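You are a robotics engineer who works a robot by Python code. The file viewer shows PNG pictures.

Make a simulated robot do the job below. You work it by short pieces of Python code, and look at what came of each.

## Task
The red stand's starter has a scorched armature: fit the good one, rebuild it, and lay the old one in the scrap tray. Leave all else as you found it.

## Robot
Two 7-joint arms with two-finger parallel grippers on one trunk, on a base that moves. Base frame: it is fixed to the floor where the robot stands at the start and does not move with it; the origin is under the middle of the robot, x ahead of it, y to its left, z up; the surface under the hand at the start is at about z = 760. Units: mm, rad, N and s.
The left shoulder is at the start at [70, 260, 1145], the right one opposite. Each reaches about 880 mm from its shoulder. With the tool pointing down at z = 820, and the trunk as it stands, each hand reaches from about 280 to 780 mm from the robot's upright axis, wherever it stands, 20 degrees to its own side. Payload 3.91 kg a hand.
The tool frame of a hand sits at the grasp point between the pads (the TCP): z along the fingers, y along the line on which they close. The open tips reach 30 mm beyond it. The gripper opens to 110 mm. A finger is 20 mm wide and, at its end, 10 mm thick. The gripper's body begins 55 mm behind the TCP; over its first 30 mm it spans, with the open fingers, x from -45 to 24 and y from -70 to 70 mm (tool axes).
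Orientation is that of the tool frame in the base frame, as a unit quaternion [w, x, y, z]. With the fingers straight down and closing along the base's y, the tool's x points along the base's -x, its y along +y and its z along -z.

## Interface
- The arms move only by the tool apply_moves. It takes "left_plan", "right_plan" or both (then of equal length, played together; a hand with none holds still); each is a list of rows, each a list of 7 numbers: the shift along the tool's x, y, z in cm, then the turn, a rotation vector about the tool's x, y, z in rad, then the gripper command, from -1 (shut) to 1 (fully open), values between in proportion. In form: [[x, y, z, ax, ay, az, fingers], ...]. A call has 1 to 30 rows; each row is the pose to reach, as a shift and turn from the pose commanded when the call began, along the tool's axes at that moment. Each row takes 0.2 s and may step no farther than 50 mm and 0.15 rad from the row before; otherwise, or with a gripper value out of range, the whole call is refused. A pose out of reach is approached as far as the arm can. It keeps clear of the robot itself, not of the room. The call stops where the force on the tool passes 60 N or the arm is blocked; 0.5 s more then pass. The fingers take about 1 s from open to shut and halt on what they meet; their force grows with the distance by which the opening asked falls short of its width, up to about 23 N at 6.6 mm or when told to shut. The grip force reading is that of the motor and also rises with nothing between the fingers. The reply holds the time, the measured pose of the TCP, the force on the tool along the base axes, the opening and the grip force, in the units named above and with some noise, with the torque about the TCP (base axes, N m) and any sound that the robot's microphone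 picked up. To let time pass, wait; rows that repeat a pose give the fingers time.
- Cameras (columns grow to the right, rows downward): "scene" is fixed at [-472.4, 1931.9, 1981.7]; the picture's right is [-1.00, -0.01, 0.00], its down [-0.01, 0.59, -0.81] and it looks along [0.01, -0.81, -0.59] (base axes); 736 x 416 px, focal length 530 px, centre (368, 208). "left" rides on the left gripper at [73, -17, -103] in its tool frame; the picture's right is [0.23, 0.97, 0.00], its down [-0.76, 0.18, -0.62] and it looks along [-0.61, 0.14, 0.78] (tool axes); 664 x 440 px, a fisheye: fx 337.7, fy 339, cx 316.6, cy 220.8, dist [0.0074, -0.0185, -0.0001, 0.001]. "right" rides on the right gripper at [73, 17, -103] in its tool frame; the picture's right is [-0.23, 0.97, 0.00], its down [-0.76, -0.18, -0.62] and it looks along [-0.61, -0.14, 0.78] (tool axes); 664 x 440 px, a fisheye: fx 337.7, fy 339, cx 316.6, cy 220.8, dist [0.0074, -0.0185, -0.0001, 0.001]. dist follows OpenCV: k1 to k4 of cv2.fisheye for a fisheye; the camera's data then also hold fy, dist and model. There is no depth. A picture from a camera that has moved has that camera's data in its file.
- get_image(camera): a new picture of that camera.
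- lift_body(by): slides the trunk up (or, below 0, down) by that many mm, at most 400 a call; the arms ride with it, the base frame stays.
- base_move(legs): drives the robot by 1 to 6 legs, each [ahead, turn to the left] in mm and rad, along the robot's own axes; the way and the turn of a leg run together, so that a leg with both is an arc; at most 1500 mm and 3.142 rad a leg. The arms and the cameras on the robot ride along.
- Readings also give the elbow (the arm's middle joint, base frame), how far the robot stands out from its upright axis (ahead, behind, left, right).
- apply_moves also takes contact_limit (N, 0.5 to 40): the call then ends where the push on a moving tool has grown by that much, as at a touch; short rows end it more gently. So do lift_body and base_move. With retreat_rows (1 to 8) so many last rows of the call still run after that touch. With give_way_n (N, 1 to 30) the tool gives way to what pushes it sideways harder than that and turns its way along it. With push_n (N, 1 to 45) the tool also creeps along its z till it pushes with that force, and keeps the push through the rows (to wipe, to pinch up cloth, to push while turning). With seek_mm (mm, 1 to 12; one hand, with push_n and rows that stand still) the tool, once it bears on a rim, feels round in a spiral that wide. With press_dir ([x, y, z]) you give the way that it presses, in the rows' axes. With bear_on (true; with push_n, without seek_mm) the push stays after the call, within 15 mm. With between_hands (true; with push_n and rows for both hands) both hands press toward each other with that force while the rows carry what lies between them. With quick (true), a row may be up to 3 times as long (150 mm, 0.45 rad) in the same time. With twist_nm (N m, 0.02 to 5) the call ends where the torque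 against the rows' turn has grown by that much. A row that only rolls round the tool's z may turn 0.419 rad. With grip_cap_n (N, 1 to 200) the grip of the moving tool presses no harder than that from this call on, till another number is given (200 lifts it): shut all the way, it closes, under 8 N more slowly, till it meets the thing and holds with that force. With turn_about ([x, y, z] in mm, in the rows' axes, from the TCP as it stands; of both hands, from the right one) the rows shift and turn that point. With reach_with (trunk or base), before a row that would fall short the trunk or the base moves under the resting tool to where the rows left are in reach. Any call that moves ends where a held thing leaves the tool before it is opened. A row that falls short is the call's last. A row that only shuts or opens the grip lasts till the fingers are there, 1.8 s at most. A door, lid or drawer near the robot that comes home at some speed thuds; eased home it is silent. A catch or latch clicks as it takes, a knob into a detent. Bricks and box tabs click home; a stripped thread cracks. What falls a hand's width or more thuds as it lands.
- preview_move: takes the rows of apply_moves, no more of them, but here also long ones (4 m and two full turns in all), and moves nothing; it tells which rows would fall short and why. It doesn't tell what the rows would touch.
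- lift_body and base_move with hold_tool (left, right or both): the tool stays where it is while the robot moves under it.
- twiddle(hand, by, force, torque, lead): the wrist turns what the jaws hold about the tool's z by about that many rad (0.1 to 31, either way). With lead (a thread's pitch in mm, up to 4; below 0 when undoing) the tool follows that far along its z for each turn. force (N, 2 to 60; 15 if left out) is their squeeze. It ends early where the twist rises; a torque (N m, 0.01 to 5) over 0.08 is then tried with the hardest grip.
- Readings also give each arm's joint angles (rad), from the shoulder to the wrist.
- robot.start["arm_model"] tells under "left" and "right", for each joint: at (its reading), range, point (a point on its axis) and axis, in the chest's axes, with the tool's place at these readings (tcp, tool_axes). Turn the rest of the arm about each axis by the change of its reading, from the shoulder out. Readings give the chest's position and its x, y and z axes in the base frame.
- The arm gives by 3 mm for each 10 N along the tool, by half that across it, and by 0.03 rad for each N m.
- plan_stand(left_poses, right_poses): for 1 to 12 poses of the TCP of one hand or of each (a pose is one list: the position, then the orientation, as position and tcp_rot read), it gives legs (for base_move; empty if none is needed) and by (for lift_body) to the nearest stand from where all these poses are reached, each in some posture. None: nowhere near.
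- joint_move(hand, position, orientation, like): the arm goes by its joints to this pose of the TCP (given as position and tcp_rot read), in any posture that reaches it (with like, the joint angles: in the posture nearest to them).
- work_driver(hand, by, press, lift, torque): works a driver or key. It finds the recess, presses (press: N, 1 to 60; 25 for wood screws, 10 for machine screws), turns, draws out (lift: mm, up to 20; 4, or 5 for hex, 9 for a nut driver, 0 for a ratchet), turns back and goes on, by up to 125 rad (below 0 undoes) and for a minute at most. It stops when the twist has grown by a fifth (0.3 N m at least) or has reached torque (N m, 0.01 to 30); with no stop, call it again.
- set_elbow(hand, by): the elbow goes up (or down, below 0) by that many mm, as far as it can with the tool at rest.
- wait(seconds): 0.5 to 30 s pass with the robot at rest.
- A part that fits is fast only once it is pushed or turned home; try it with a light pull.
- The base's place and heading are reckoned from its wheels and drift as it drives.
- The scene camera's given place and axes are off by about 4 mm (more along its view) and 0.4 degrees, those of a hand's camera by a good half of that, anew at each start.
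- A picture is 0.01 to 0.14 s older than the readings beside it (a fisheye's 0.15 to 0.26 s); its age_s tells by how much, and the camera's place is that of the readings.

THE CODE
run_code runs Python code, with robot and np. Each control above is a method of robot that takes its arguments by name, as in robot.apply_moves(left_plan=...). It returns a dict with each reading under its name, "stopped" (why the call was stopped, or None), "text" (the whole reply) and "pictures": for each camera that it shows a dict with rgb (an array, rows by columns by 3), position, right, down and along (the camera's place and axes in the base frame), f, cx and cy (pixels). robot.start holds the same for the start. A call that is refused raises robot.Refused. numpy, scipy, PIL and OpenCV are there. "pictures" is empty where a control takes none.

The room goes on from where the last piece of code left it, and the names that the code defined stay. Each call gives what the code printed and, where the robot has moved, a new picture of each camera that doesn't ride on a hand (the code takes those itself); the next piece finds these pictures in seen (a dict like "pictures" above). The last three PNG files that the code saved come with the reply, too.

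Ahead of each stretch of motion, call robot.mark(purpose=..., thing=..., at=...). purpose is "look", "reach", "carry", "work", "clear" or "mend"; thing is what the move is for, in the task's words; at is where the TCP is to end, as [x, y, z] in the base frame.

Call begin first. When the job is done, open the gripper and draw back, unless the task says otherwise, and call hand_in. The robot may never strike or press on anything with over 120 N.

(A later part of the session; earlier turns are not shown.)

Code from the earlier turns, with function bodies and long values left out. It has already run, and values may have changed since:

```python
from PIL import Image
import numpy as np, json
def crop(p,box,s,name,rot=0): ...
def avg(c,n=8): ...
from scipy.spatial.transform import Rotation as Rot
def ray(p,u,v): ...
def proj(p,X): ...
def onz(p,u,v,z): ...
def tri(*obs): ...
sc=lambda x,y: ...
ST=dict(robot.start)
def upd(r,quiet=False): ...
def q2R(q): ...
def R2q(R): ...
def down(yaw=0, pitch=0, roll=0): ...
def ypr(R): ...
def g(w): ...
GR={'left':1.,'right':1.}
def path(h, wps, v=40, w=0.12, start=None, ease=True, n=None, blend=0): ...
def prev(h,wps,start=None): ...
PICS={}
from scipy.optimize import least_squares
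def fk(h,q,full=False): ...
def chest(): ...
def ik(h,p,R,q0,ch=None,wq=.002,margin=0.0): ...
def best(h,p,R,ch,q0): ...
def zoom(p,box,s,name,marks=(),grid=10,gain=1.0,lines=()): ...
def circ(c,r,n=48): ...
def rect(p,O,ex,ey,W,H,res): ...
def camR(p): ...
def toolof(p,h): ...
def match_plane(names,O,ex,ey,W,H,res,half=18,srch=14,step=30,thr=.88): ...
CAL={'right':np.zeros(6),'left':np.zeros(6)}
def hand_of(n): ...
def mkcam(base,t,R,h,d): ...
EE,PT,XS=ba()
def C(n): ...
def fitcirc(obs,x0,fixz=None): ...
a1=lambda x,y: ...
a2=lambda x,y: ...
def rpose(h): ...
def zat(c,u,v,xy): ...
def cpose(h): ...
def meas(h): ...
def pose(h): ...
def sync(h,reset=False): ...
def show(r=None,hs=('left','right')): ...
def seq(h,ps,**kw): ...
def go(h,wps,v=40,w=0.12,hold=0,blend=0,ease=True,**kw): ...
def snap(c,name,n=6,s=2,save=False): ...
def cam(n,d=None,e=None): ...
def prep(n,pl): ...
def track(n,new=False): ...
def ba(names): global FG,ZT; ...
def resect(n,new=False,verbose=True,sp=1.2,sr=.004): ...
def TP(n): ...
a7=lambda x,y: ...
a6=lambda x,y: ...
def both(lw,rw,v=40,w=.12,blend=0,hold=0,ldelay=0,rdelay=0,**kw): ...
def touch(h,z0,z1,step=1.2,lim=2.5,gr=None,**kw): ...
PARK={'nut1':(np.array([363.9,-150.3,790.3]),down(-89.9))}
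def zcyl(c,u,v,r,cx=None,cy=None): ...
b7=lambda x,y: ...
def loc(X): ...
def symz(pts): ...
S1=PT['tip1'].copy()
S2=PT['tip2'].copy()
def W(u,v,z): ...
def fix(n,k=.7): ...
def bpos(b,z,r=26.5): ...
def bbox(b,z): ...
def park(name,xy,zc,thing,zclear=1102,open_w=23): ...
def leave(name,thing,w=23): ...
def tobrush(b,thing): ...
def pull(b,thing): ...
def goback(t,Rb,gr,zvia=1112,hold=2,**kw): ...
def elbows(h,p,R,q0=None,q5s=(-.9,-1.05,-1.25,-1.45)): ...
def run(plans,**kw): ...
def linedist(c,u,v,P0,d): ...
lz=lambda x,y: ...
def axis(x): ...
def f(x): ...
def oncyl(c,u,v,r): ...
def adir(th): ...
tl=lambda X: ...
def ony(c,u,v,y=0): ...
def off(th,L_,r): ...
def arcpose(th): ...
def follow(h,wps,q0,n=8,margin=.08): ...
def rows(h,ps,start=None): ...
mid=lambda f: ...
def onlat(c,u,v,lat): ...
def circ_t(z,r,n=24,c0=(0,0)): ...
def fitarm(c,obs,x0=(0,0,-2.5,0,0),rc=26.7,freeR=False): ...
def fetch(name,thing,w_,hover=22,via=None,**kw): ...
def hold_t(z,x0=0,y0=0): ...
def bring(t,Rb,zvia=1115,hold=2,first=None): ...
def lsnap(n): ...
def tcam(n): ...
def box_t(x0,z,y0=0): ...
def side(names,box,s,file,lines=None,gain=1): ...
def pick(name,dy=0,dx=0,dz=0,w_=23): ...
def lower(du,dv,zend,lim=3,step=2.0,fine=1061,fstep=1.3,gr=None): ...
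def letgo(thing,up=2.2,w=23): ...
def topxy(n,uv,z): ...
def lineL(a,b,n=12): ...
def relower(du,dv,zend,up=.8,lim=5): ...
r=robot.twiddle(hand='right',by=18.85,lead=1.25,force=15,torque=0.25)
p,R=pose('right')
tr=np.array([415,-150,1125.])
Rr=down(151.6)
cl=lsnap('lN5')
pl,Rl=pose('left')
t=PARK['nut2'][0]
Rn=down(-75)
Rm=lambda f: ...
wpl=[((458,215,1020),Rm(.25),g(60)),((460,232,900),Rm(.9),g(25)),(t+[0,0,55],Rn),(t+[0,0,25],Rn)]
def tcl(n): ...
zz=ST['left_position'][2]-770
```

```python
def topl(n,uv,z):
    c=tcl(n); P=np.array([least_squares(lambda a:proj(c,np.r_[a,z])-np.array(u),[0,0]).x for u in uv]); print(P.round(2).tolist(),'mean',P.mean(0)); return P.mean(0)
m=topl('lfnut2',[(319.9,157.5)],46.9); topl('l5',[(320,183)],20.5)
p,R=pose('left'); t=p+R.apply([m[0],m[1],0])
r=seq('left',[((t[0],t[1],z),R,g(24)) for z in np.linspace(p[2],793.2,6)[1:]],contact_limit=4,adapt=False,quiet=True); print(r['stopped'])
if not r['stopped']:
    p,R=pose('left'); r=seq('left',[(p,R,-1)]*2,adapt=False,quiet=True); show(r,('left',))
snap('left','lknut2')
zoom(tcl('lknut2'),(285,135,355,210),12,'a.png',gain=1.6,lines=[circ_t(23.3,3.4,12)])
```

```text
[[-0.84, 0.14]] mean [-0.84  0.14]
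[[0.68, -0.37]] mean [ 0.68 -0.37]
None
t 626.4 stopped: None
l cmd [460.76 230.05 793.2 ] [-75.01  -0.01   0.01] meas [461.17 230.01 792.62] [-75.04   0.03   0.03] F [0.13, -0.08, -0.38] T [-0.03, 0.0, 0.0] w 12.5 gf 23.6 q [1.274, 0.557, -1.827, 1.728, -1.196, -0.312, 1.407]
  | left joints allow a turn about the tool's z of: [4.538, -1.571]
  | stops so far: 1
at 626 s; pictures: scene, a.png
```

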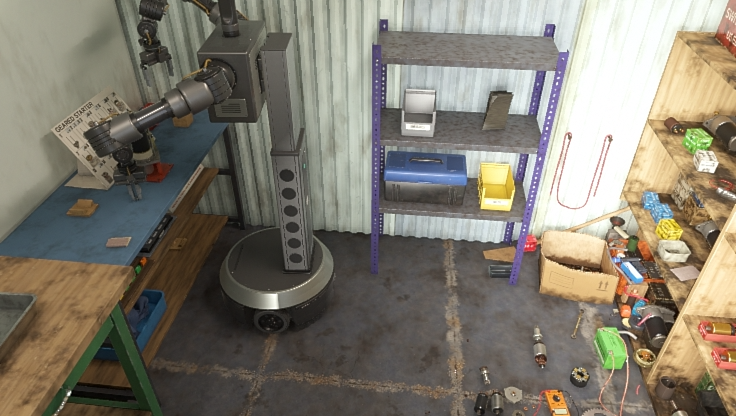

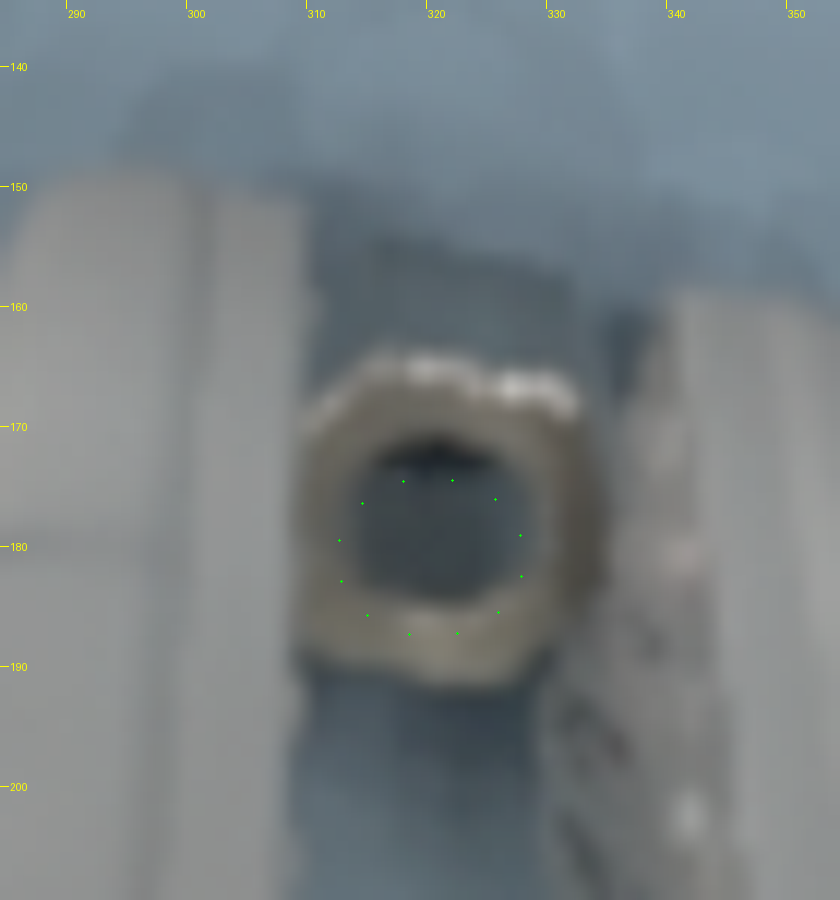

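```python
Rb=down(-65.8); t=np.array([522.6,64.6,1088.5]); p,R=pose('left')
robot.mark(purpose='carry',thing='second nut, onto the far stud',at=[t[0],t[1],1075])
wp=[(p+[0,0,45],R),((p[0]+3,225,915),R),((482,190,1055),Rb),((t[0]-12,t[1]+55,1116),Rb),((t[0],t[1],1110),Rb)]
ps=path('left',wp,blend=.45); ps+=[(t+[0,0,z],Rb,-1) for z in(11,4,0,0,0)]
r=run({'left':ps}); print(ST['left_elbow'])
snap('left','lM1'); c=resect('lM1'); print(TP('lM1')[0],S2, [ (n,TP(n)[0]) for n in('l1','l2') if n in EE])
def sidel(names,box,s,file,lines=None,gain=1):
    ims=[zoom(tcl(n),box,s,'/tmp/_z.png',lines=(lines[i] if lines else []),gain=gain) for i,n in enumerate(names)]
    o=Image.new('RGB',(sum(i.width for i in ims),ims[0].height)); x=0
    for im in ims: o.paste(im,(x,0)); x+=im.width
    o.save(file)
z1=TP('lM1')[0][2]
sidel(['l1','l5','lM1'],(295,115,350,200),11,'a.png',gain=1.4,lines=[[circ_t(z-1036.5,9.4,32),[(3.2,0,z-k) for k in (1051,1046,1041,1036.5)]] for z in(TP('l1')[0][2] if 'l1' in EE else 1091,1079.6,z1)])
```

```text
t 630.8 stopped: None
l cmd [ 522.55   64.9  1088.2 ] [-65.83   0.02   0.04] meas [ 522.38   65.8  1087.28] [-65.94   0.08   0.17] F [0.26, -0.12, -0.15] T [-0.01, -0.02, 0.01] w 12.5 gf 22.9 q [2.028, 0.12, -1.955, 1.646, -1.211, 0.424, 1.934]
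  | left joints allow a turn about the tool's z of: [5.236, -1.047]
  | stops so far: 1
[414.4, 276.2, 1408.4]
lM1 marks {'sheet': 69, 'table': 33} rms 0.25 tcp [ 522.38   64.75 1087.14] [-66.03   0.1    0.12] sd [0.3  0.16 0.13] minus cmd [-0.17 -0.15 -1.05]
[ 522.38   64.75 1087.14] [ 522.39   65.52 1050.75] [('l1', array([ 521.54,   65.3 , 1091.13])), ('l2', array([ 521.51,   65.43, 1070.16]))]
at 631 s; pictures: scene, _z.png, a.png
```

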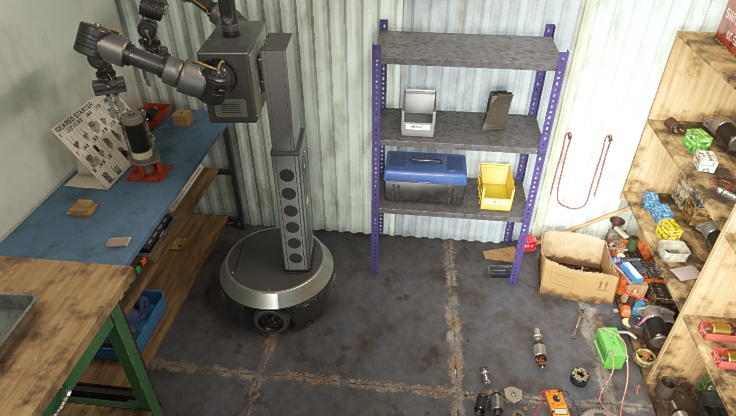

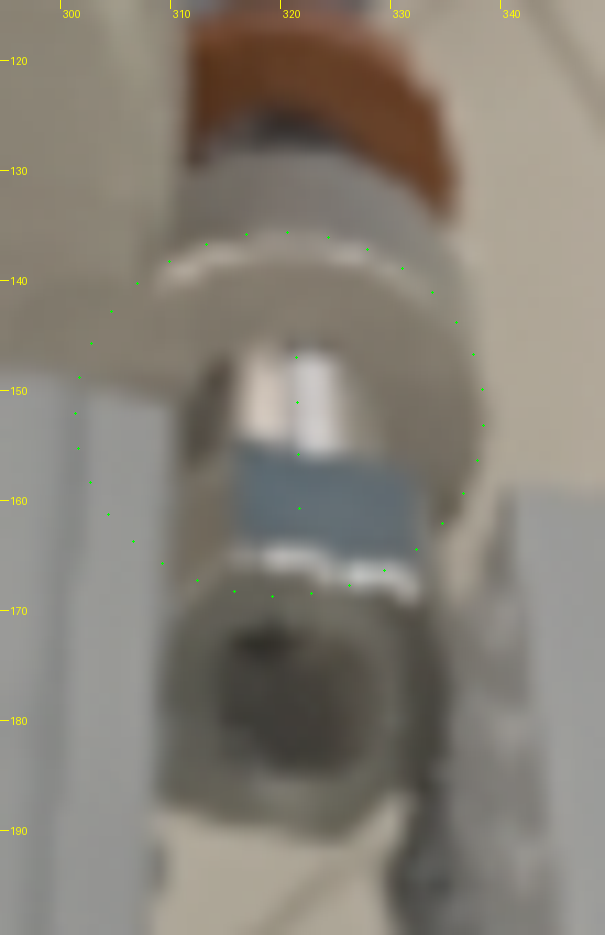

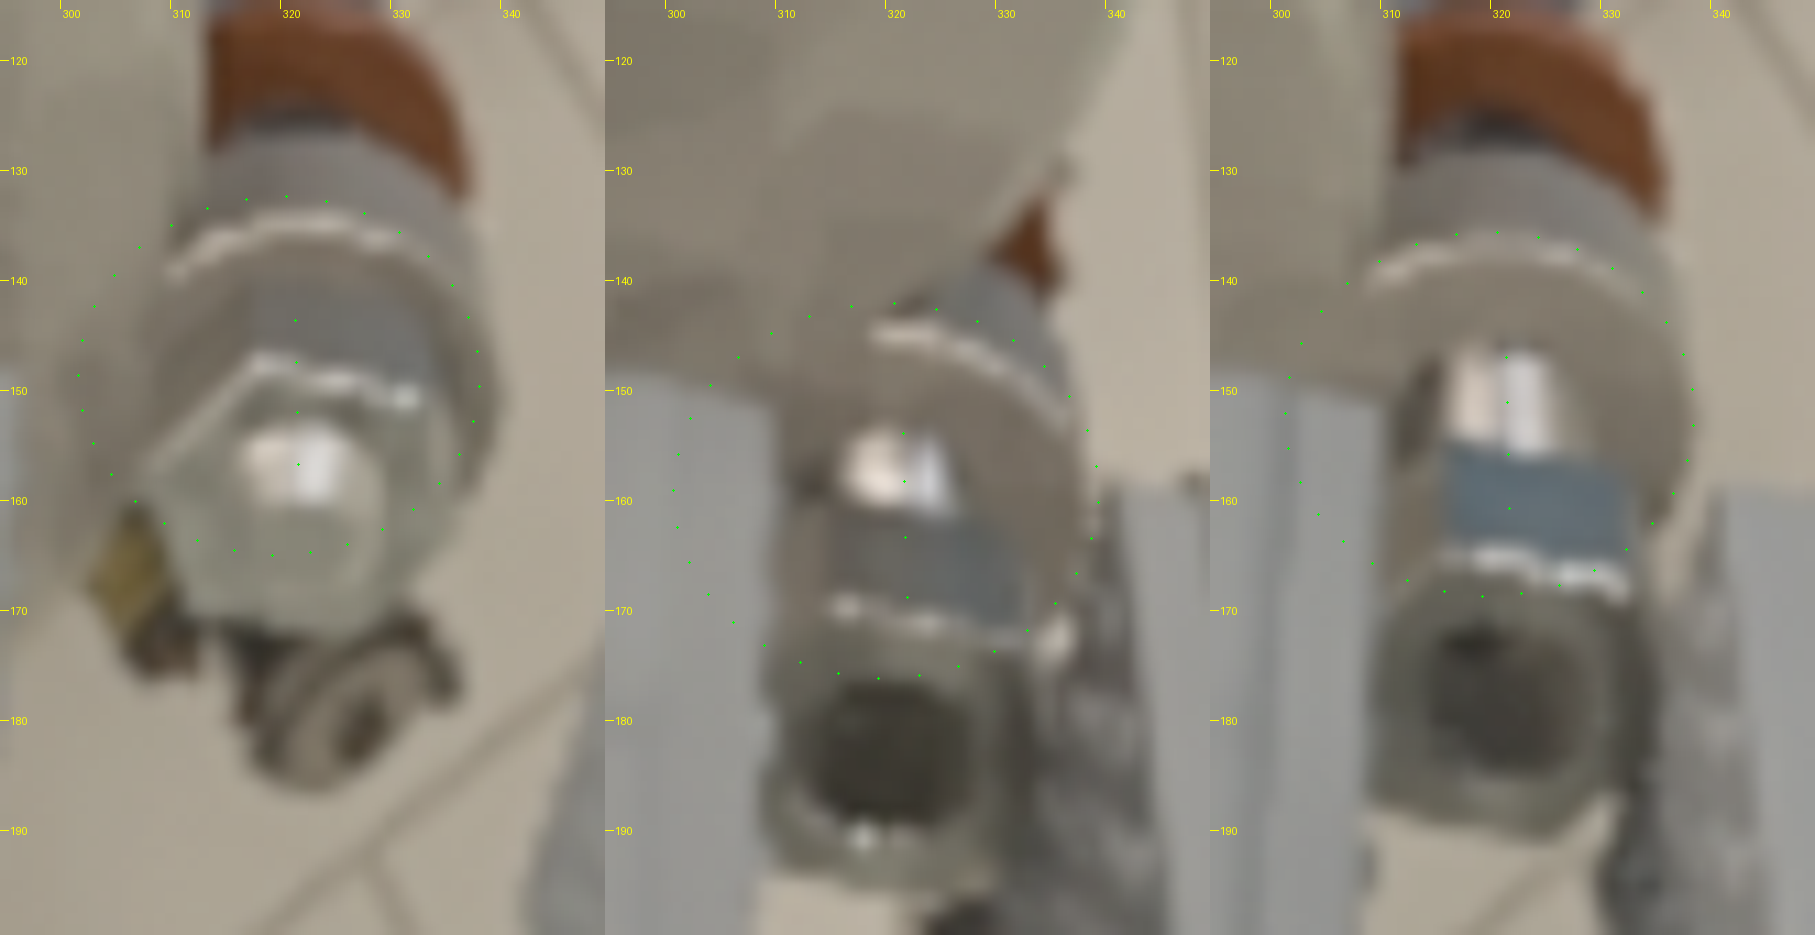

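```python
p,R=pose('left'); t=p+R.apply([0,0.1,0])
zs=list(np.arange(p[2]-1.3,1069.5,-1.3))
r=seq('left',[((t[0],t[1],z),R,None) for z in zs],contact_limit=3,adapt=False,quiet=True); show(r,('left',)); print(np.round(zs,1))
snap('left','lM2'); c=resect('lM2')
sidel(['l4','lM2'],(295,125,350,205),11,'a.png',gain=1.4)
```

```text
t 632.4 stopped: stopped in row 6 (left hand): the force on the tool changed by as much as was asked; the commanded pose now lies on the row's line, as far along as the tool got
l cmd [ 523.69   63.55 1082.75] [-65.97   0.04   0.24] meas [ 523.69   63.55 1082.75] [-65.97   0.04   0.24] F [0.8, -0.5, 0.3] T [0.0, -0.01, -0.03] w 12.5 gf 23.0 q [2.019, 0.117, -1.957, 1.644, -1.21, 0.417, 1.936]
  | left joints allow a turn about the tool's z of: [5.236, -1.047]
  | stops so far: 1
  | stopped in row 6 (left hand): the force on the tool changed by as much as was asked; the commanded pose now lies on the row's line, as far along as the tool got
[1086.9 1085.6 1084.3 1083.  1081.7 1080.4 1079.1 1077.8 1076.5 1075.2 1073.9 1072.6 1071.3 1070. ]
lM2 marks {'sheet': 67, 'table': 32} rms 0.25 tcp [ 522.94   64.32 1082.67] [-66.03   0.08   0.1 ] sd [0.3  0.16 0.13] minus cmd [-0.75  0.77 -0.08]
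at 632 s; pictures: scene, _z.png, a.png
```

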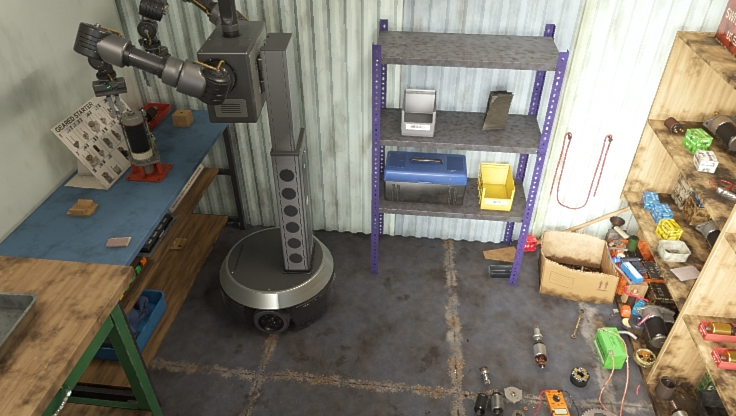

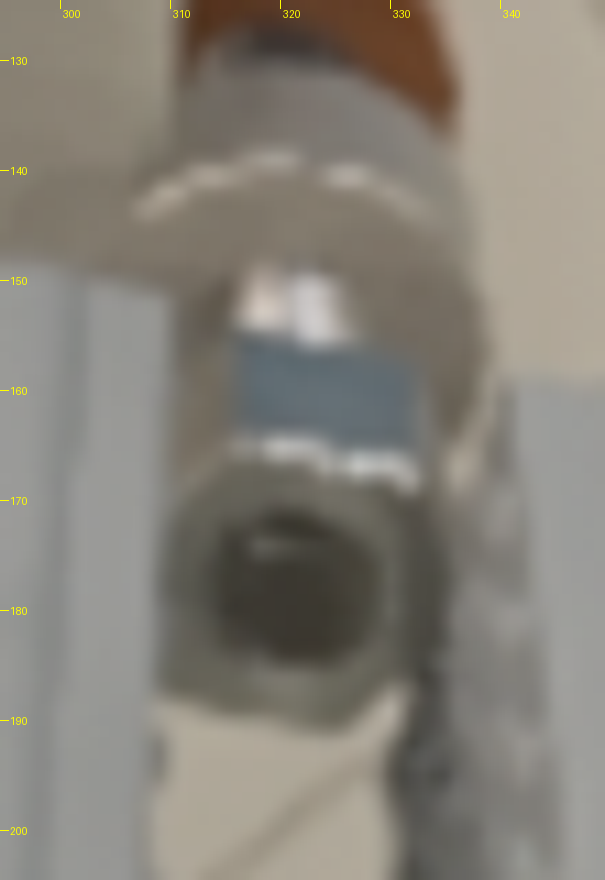

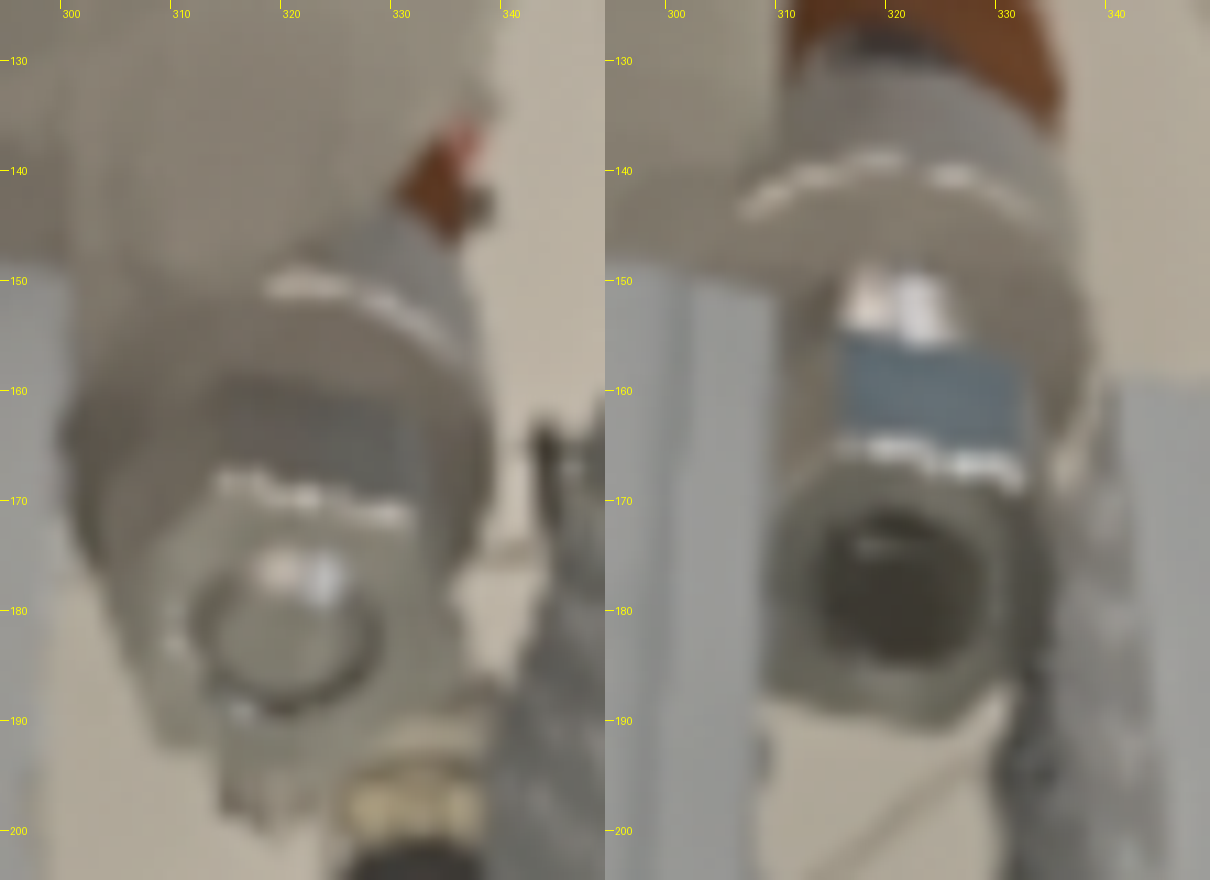

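```python
p,R=pose('left')
zs=list(np.arange(p[2]-.8,1070.5,-1.0))
r=seq('left',[((p[0],p[1],z),R,None) for z in zs],contact_limit=6,give_way_n=1.5,adapt=False,quiet=True); show(r,('left',)); print(np.round(zs,1))
snap('left','lM3'); c=resect('lM3')
sidel(['lM2','lM3'],(295,125,350,205),11,'a.png',gain=1.4)
```

```text
t 634.6 stopped: stopped in row 9 (left hand): the force on the tool changed by as much as was asked; the commanded pose now lies on the row's line, as far along as the tool got
l cmd [ 523.76   63.9  1077.41] [-66.     0.05   0.35] meas [ 523.76   63.9  1077.41] [-66.     0.05   0.35] F [2.0, -0.1, -1.5] T [-0.02, -0.08, 0.01] w 12.5 gf 22.9 q [2.007, 0.117, -1.958, 1.648, -1.206, 0.401, 1.939]
  | left joints allow a turn about the tool's z of: [5.236, -1.047]
  | stops so far: 1
  | stopped in row 9 (left hand): the force on the tool changed by as much as was asked; the commanded pose now lies on the row's line, as far along as the tool got
[1082. 1081. 1080. 1079. 1078. 1077. 1076. 1075. 1074. 1073. 1072. 1071.]
lM3 marks {'sheet': 63, 'table': 29} rms 0.23 tcp [ 523.4    64.38 1075.96] [-66.01   0.1    0.19] sd [0.3  0.16 0.14] minus cmd [-0.36  0.49 -1.45]
at 635 s; pictures: scene, _z.png, a.png
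```

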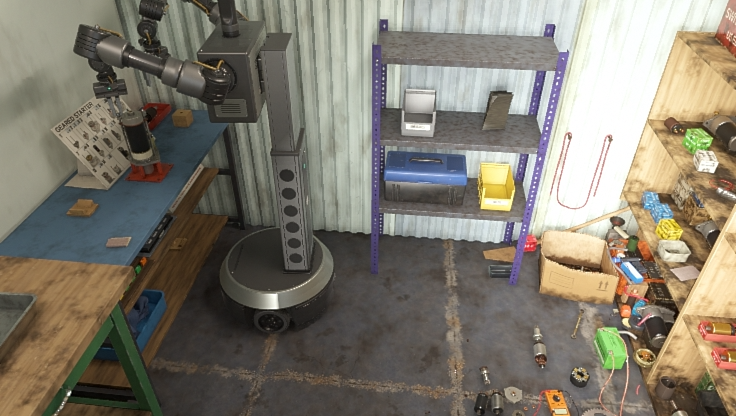

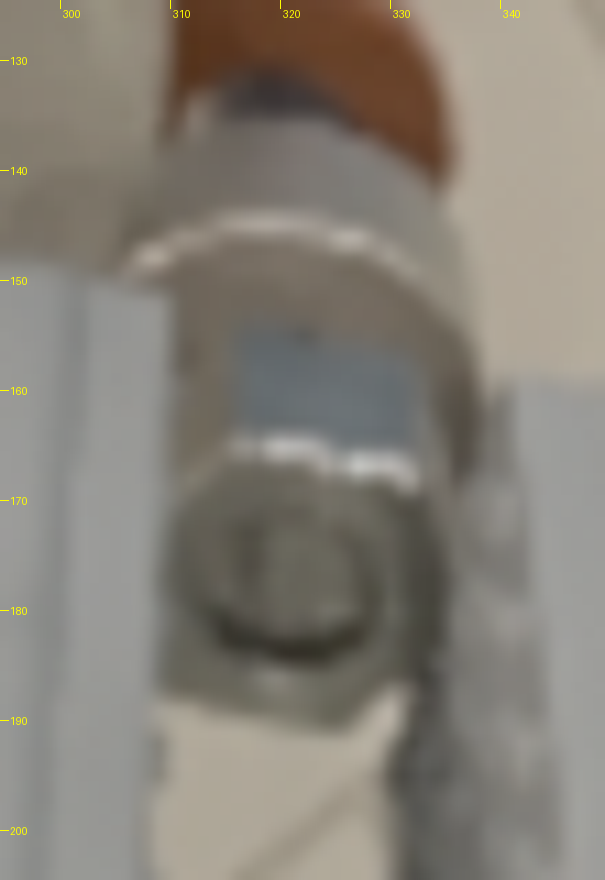

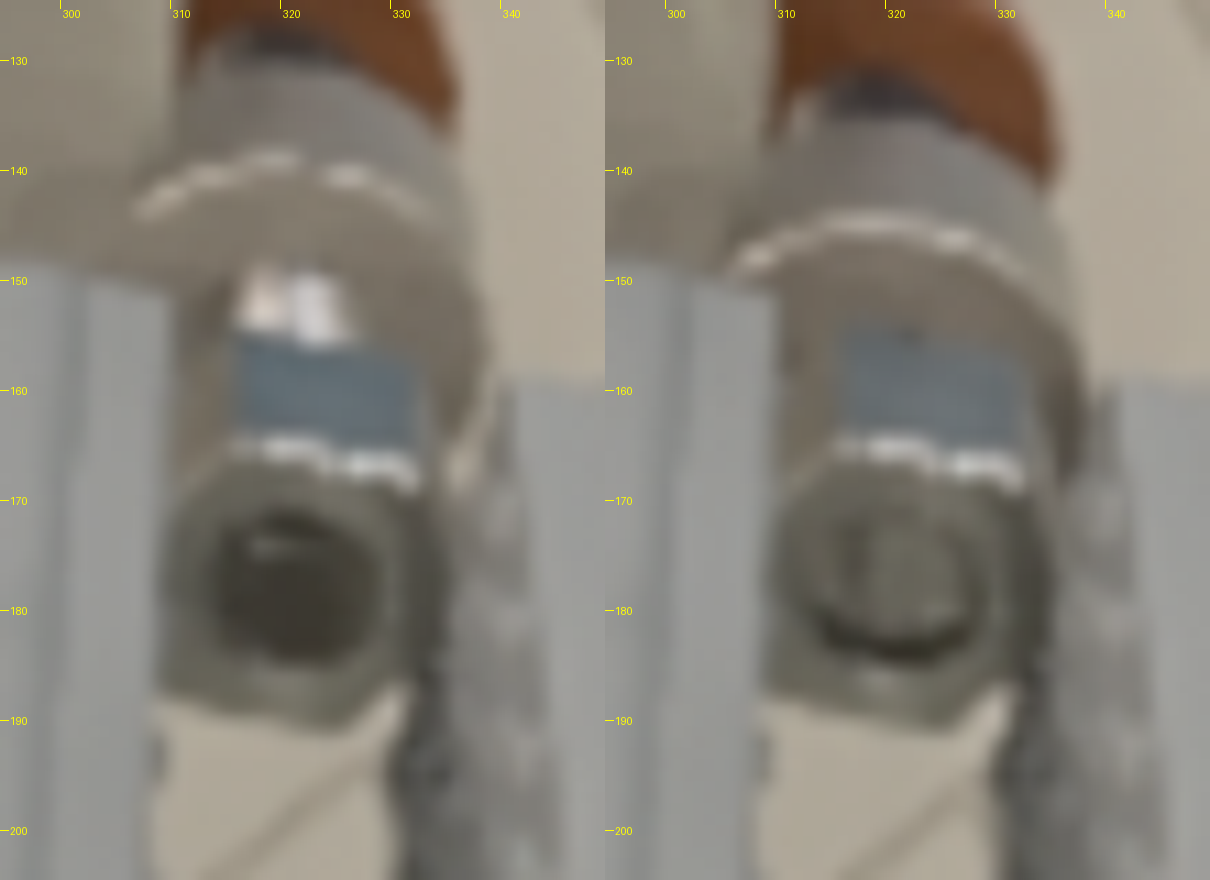

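```python
robot.mark(purpose='work',thing='second nut, screwed down on the far stud',at=[522.6,65.5,1070.5])
p,R=pose('left'); t=p+R.apply([1.35,0.15,0.3])
r=seq('left',[(p,R,g(18)),(t,R,g(18)),(t,R,g(18)),(t,R,g(18))],adapt=False,quiet=True); show(r,('left',))
snap('left','lM4'); c=resect('lM4')
m=topl('lM4',[(320.3,180.5)],23)
sidel(['lM3','lM4'],(295,125,350,205),11,'a.png',gain=1.4,lines=[[circ_t(22.7,3.4,12)]]*2)
```

```text
t 635.9 stopped: None
l cmd [ 523.35   65.19 1077.11] [-66.     0.05   0.35] meas [ 521.82   65.22 1076.55] [-66.02   0.08   0.21] F [-0.51, 0.25, -0.3] T [0.03, 0.02, 0.01] w 18.1 gf 0.0 q [2.007, 0.12, -1.957, 1.653, -1.206, 0.4, 1.941]
  | left joints allow a turn about the tool's z of: [5.236, -1.047]
  | stops so far: 1
lM4 marks {'sheet': 60, 'table': 30} rms 0.21 tcp [ 522.     65.04 1076.14] [-66.02   0.1    0.18] sd [0.3  0.16 0.14] minus cmd [-1.35 -0.15 -0.97]
[[0.43, -0.16]] mean [ 0.43 -0.16]
at 636 s; pictures: scene, _z.png, a.png
```

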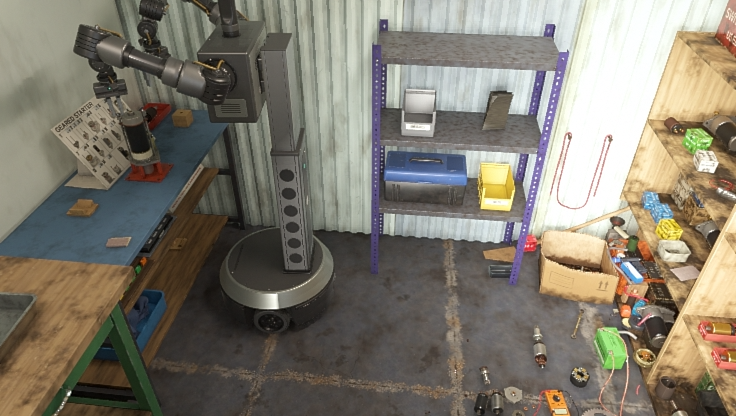

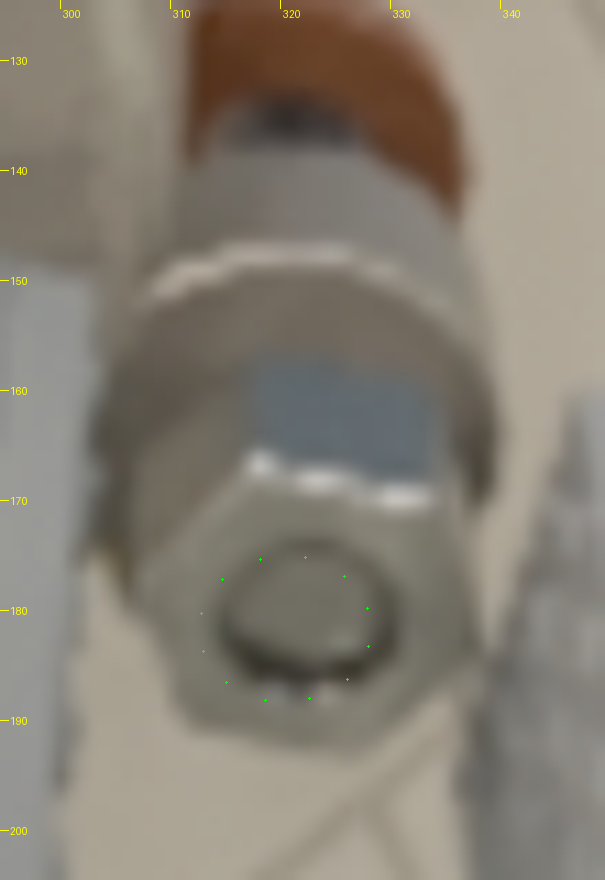

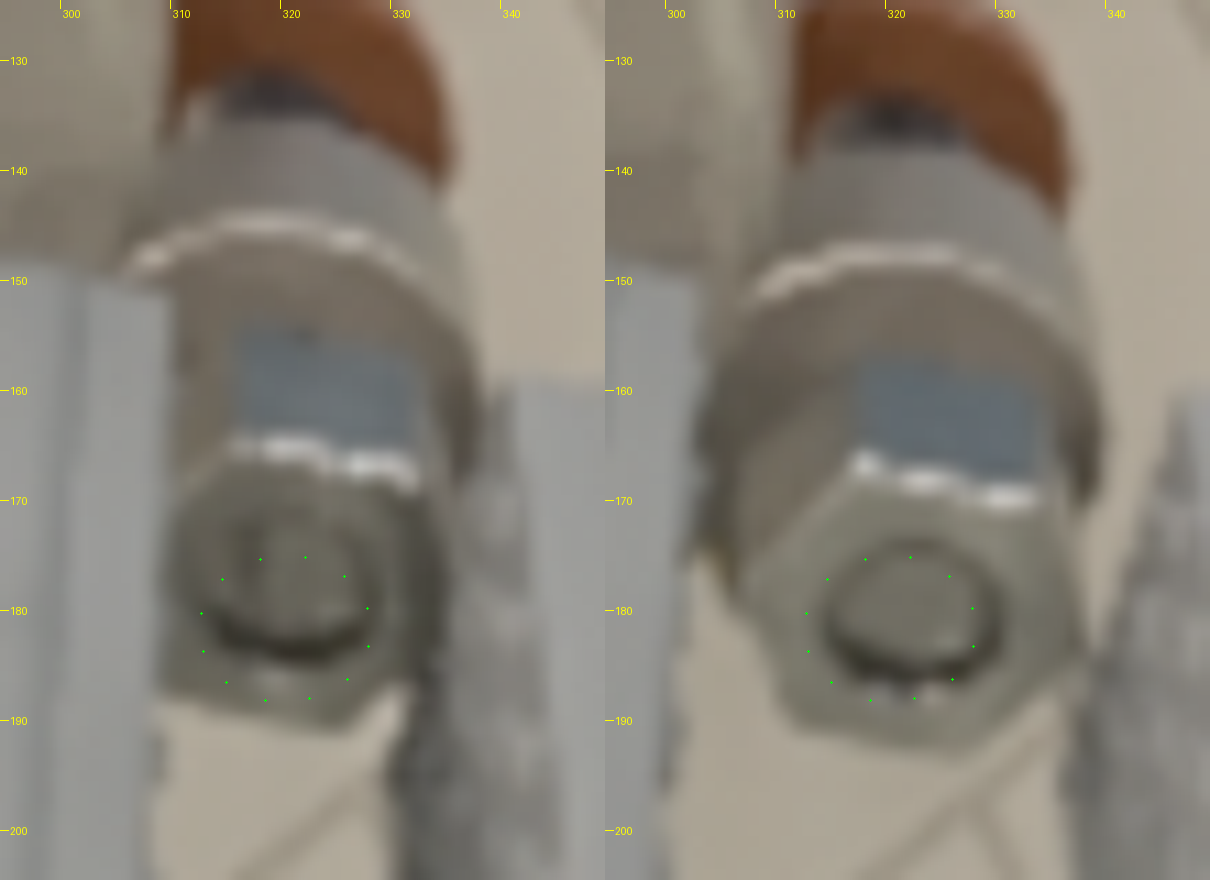

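```python
r=robot.twiddle(hand='left',by=12.57,lead=1.25,force=15,torque=0.25); upd(r,quiet=True); sync('left',True); GR['left']=g(ST['left_grip_width']); show(r,('left',)); print(ST['left_elbow'])
snap('left','lM5'); sidel(['lM4','lM5'],(295,125,350,205),11,'a.png',gain=1.4,lines=[[circ_t(22.7,3.4,12)]]*2)
```

```text
t 672.6 stopped: None
l cmd [ 523.6    65.05 1074.64] [113.22  -0.    -0.65] meas [ 523.6    65.05 1074.64] [113.22  -0.    -0.65] F [0.14, 0.1, 0.08] T [-0.03, -0.02, -0.02] w 21.8 gf 0.1 q [1.962, 0.129, -1.89, 1.637, -1.281, 0.36, -1.237]
  | stops so far: 1
  | fingers rolled: 12.566
  | strokes: 5
[427.4, 281.4, 1388.2]
at 673 s; pictures: scene, _z.png, a.png
```

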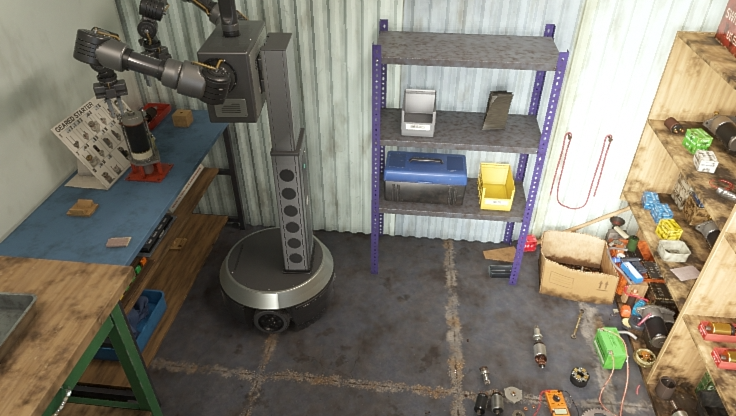

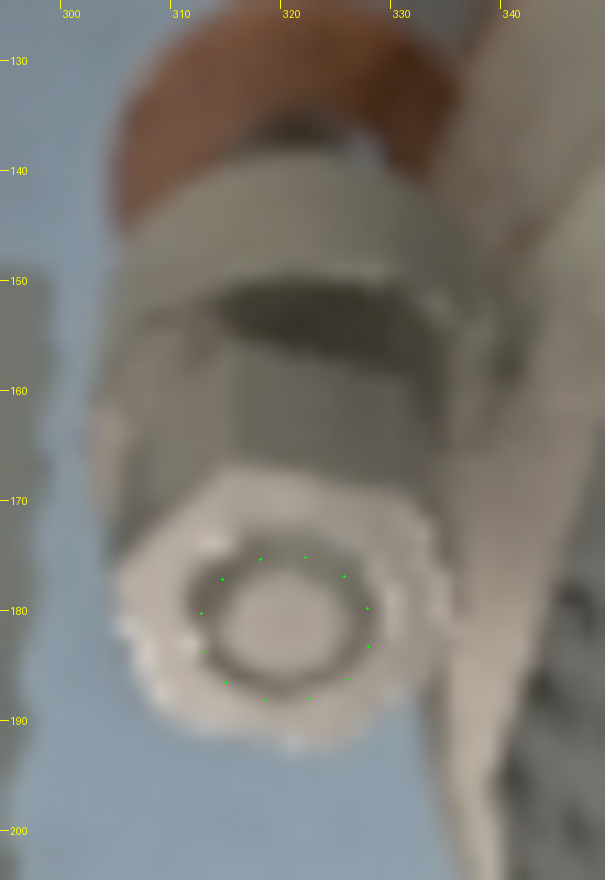

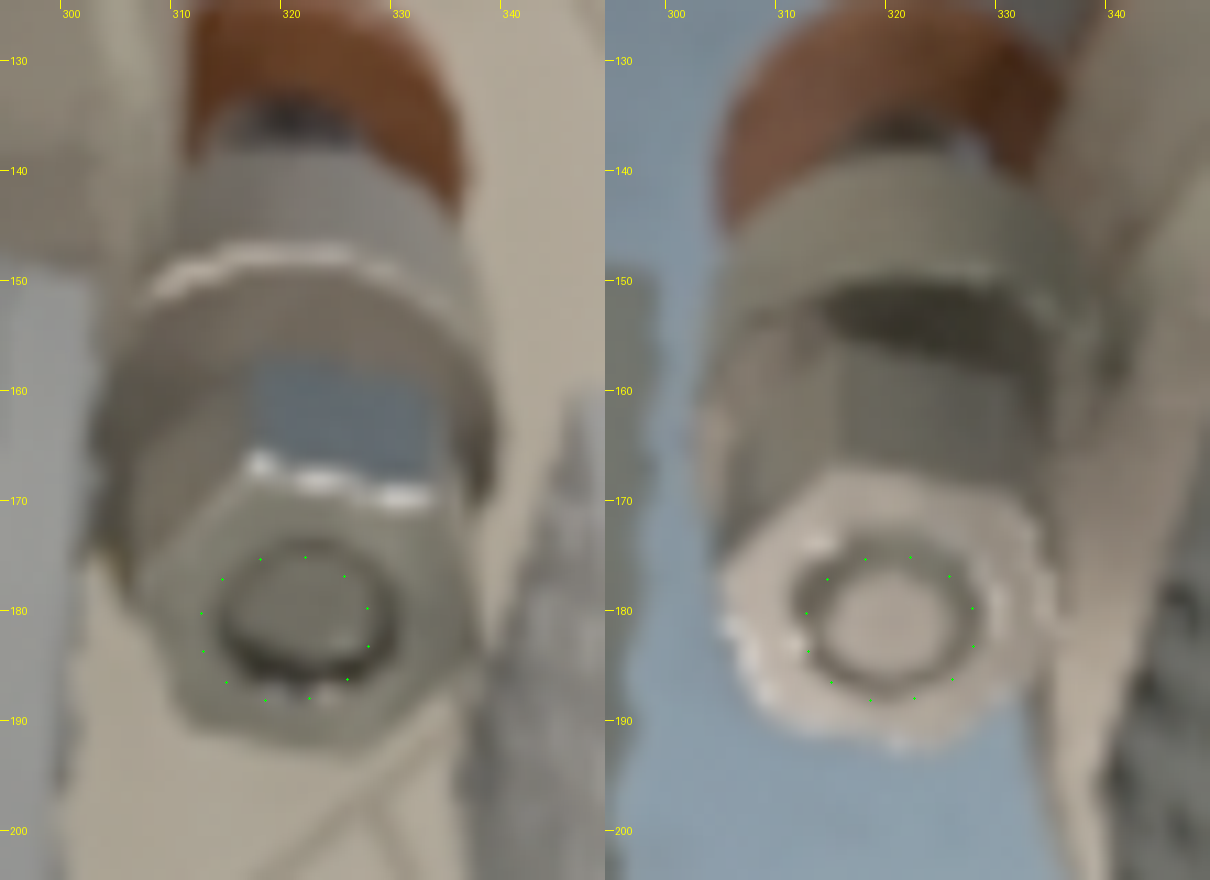

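```python
r=robot.twiddle(hand='left',by=18.85,lead=1.25,force=15,torque=0.25); upd(r,quiet=True); sync('left',True); GR['left']=g(ST['left_grip_width']); show(r,('left',)); print(ST['left_elbow'])
snap('left','lM6'); sidel(['l2','lM5','lM6'],(295,125,350,205),10,'a.png',gain=1.4)
crop(PICS['lM6'],(0,0,664,440),2,'b.png')
```

```text
t 715.7 stopped: it turns too hard, or the strokes slip, at about 0.07 N m
l cmd [ 523.42   64.93 1071.98] [22.81  0.45 -0.73] meas [ 523.42   64.93 1071.98] [22.81  0.45 -0.73] F [-0.12, 0.03, 0.17] T [0.01, -0.04, 0.01] w 21.1 gf 0.0 q [1.979, 0.133, -1.929, 1.66, -1.225, 0.365, -2.794]
  | stops so far: 1
  | fingers rolled: 10.297
  | strokes: 6
  | stopped: it turns too hard, or the strokes slip, at about 0.07 N m
[419.8, 285.0, 1391.6]
at 716 s; pictures: scene, _z.png, a.png, b.png
```

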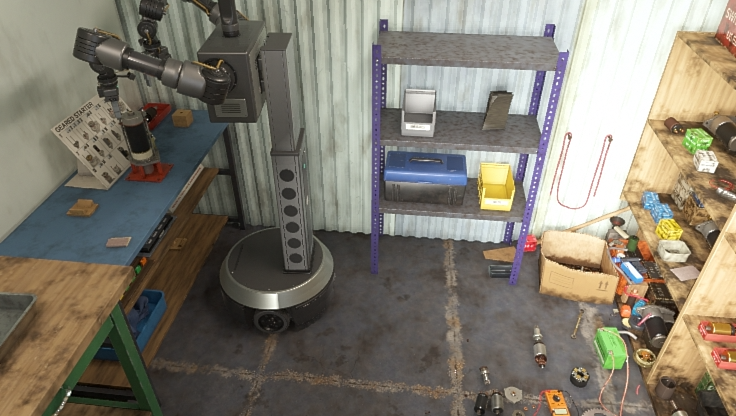

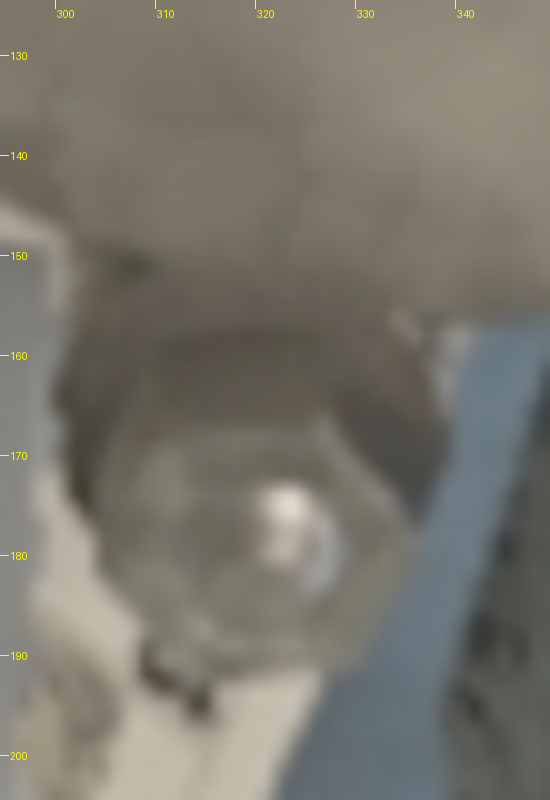

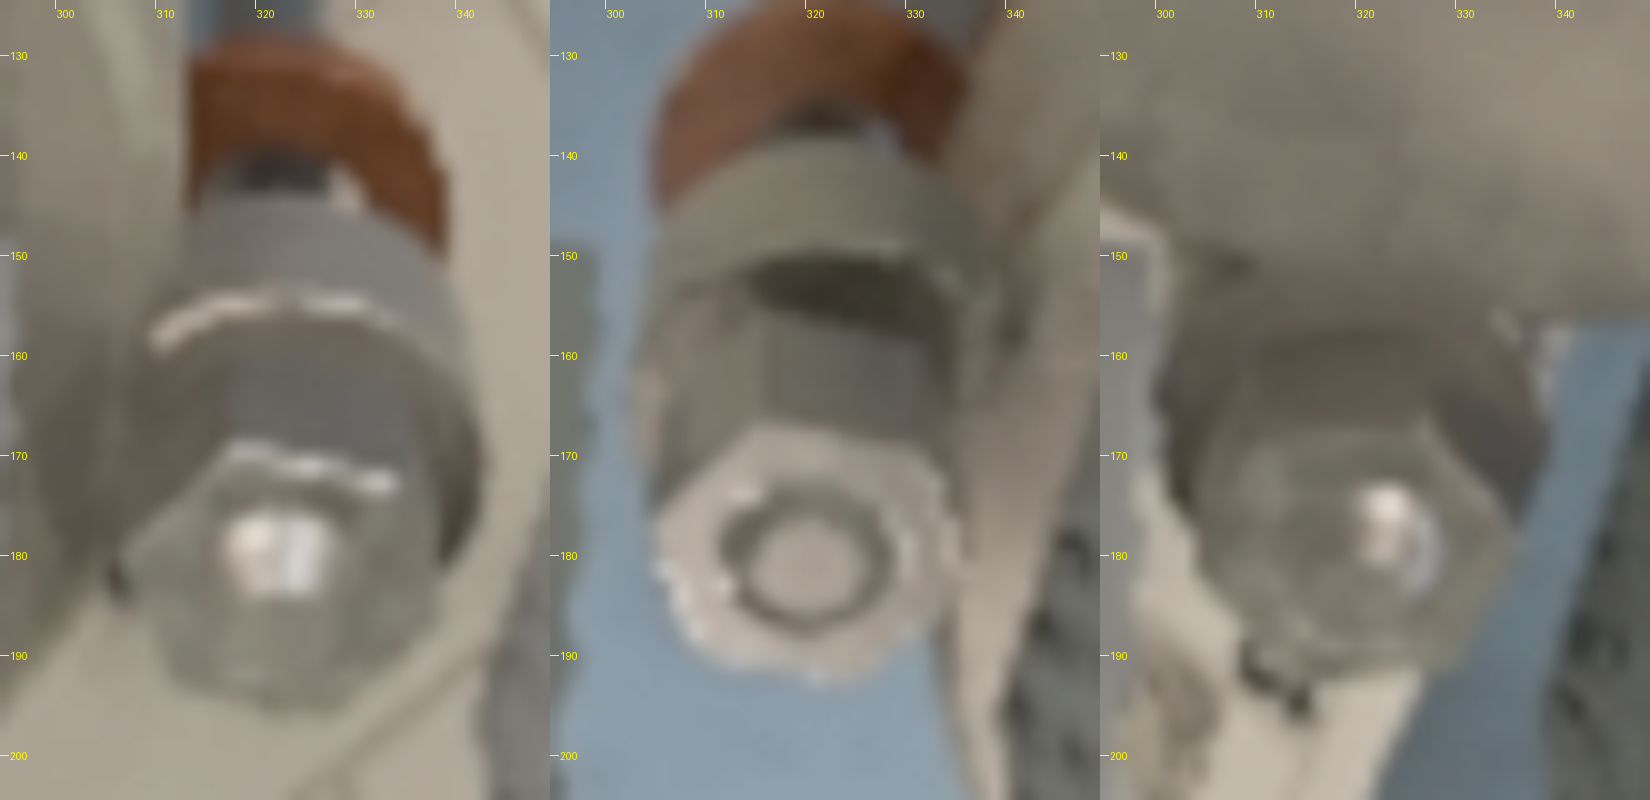

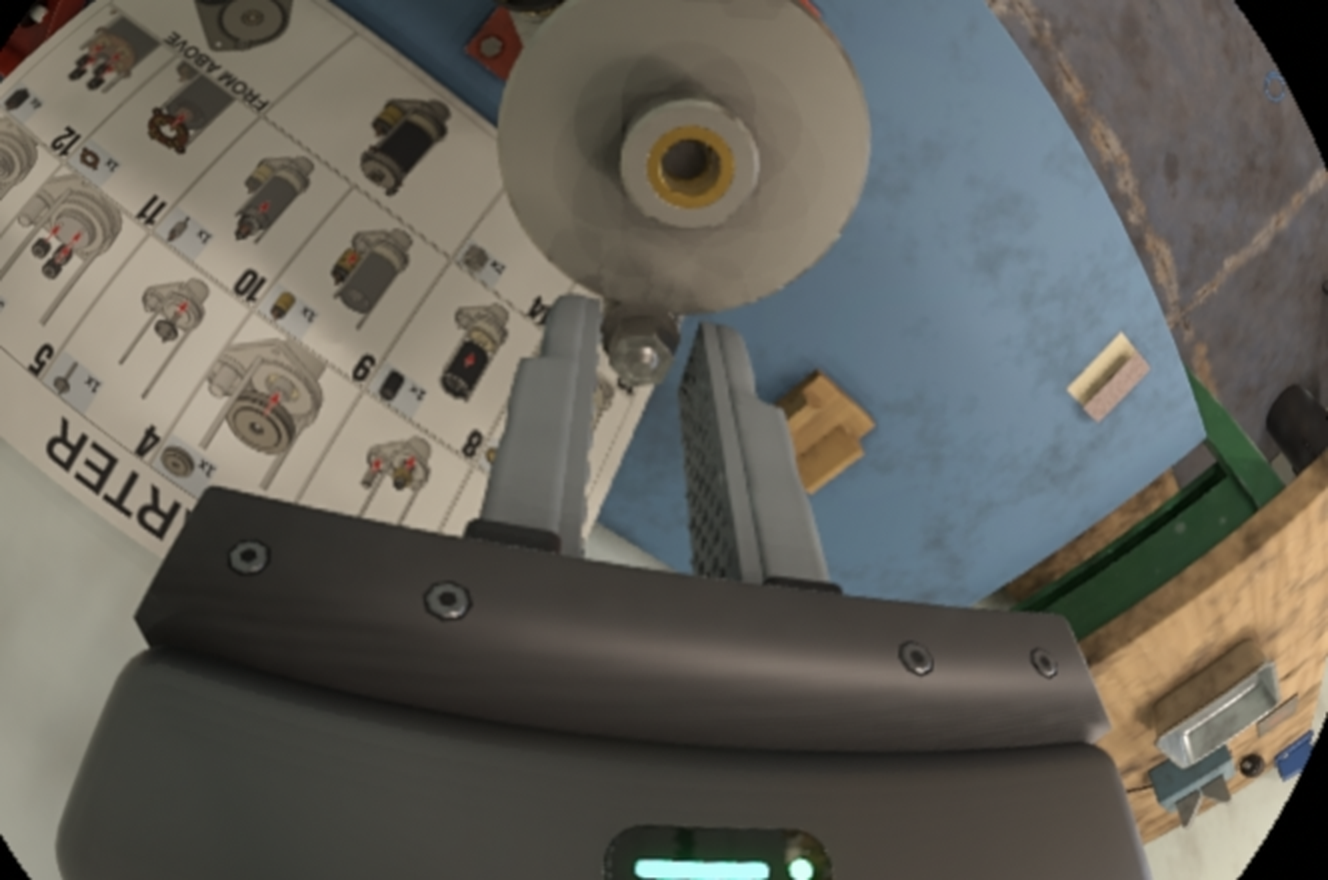

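```python
def hexang(n,uv,z):
    c=tcl(n); R=PICS[n]['est'][1]; P=np.array([least_squares(lambda a:proj(c,np.r_[a,z])-np.array(u),[0,0]).x for u in uv]); m=P.mean(0)
    Wv=R.apply(np.c_[P-m,np.zeros(len(P))]); a=np.degrees(np.arctan2(Wv[:,1],Wv[:,0])); print(m,np.round(a%60,1)); 
hexang('lM6',[(327.5,166.5),(336,179),(329.5,191.5),(313,192.5),(304,180),(311,167.5)],23)
hexang('l2',[(317.5,169),(334,172.7),(339,186),(327,196.5),(311.5,193),(306,180)],22)
r=robot.twiddle(hand='left',by=6.28,lead=1.25,force=23,torque=0.25); upd(r,quiet=True); sync('left',True); GR['left']=g(ST['left_grip_width']); show(r,('left',)); print(ST['left_elbow'])
snap('left','lM7'); sidel(['l2','lM6','lM7'],(295,125,350,205),10,'a.png',gain=1.4)
```

```text
[ 0.83 -0.31] [10.8  8.9 10.1 10.6  7.1  8.8]
[-0.01  0.93] [24.6 24.3 25.5 23.6 24.4 25. ]
t 742.0 stopped: None
l cmd [ 523.35   65.39 1072.48] [23.13  0.15 -0.43] meas [ 523.35   65.39 1072.48] [23.13  0.15 -0.43] F [-0.04, 0.44, 0.06] T [-0.04, 0.01, -0.03] w 23.3 gf 0.0 q [1.948, 0.138, -1.878, 1.641, -1.285, 0.349, -2.812]
  | stops so far: 1
  | fingers rolled: 6.283
  | strokes: 3
[426.1, 282.9, 1384.6]
at 742 s; pictures: scene, _z.png, a.png
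```

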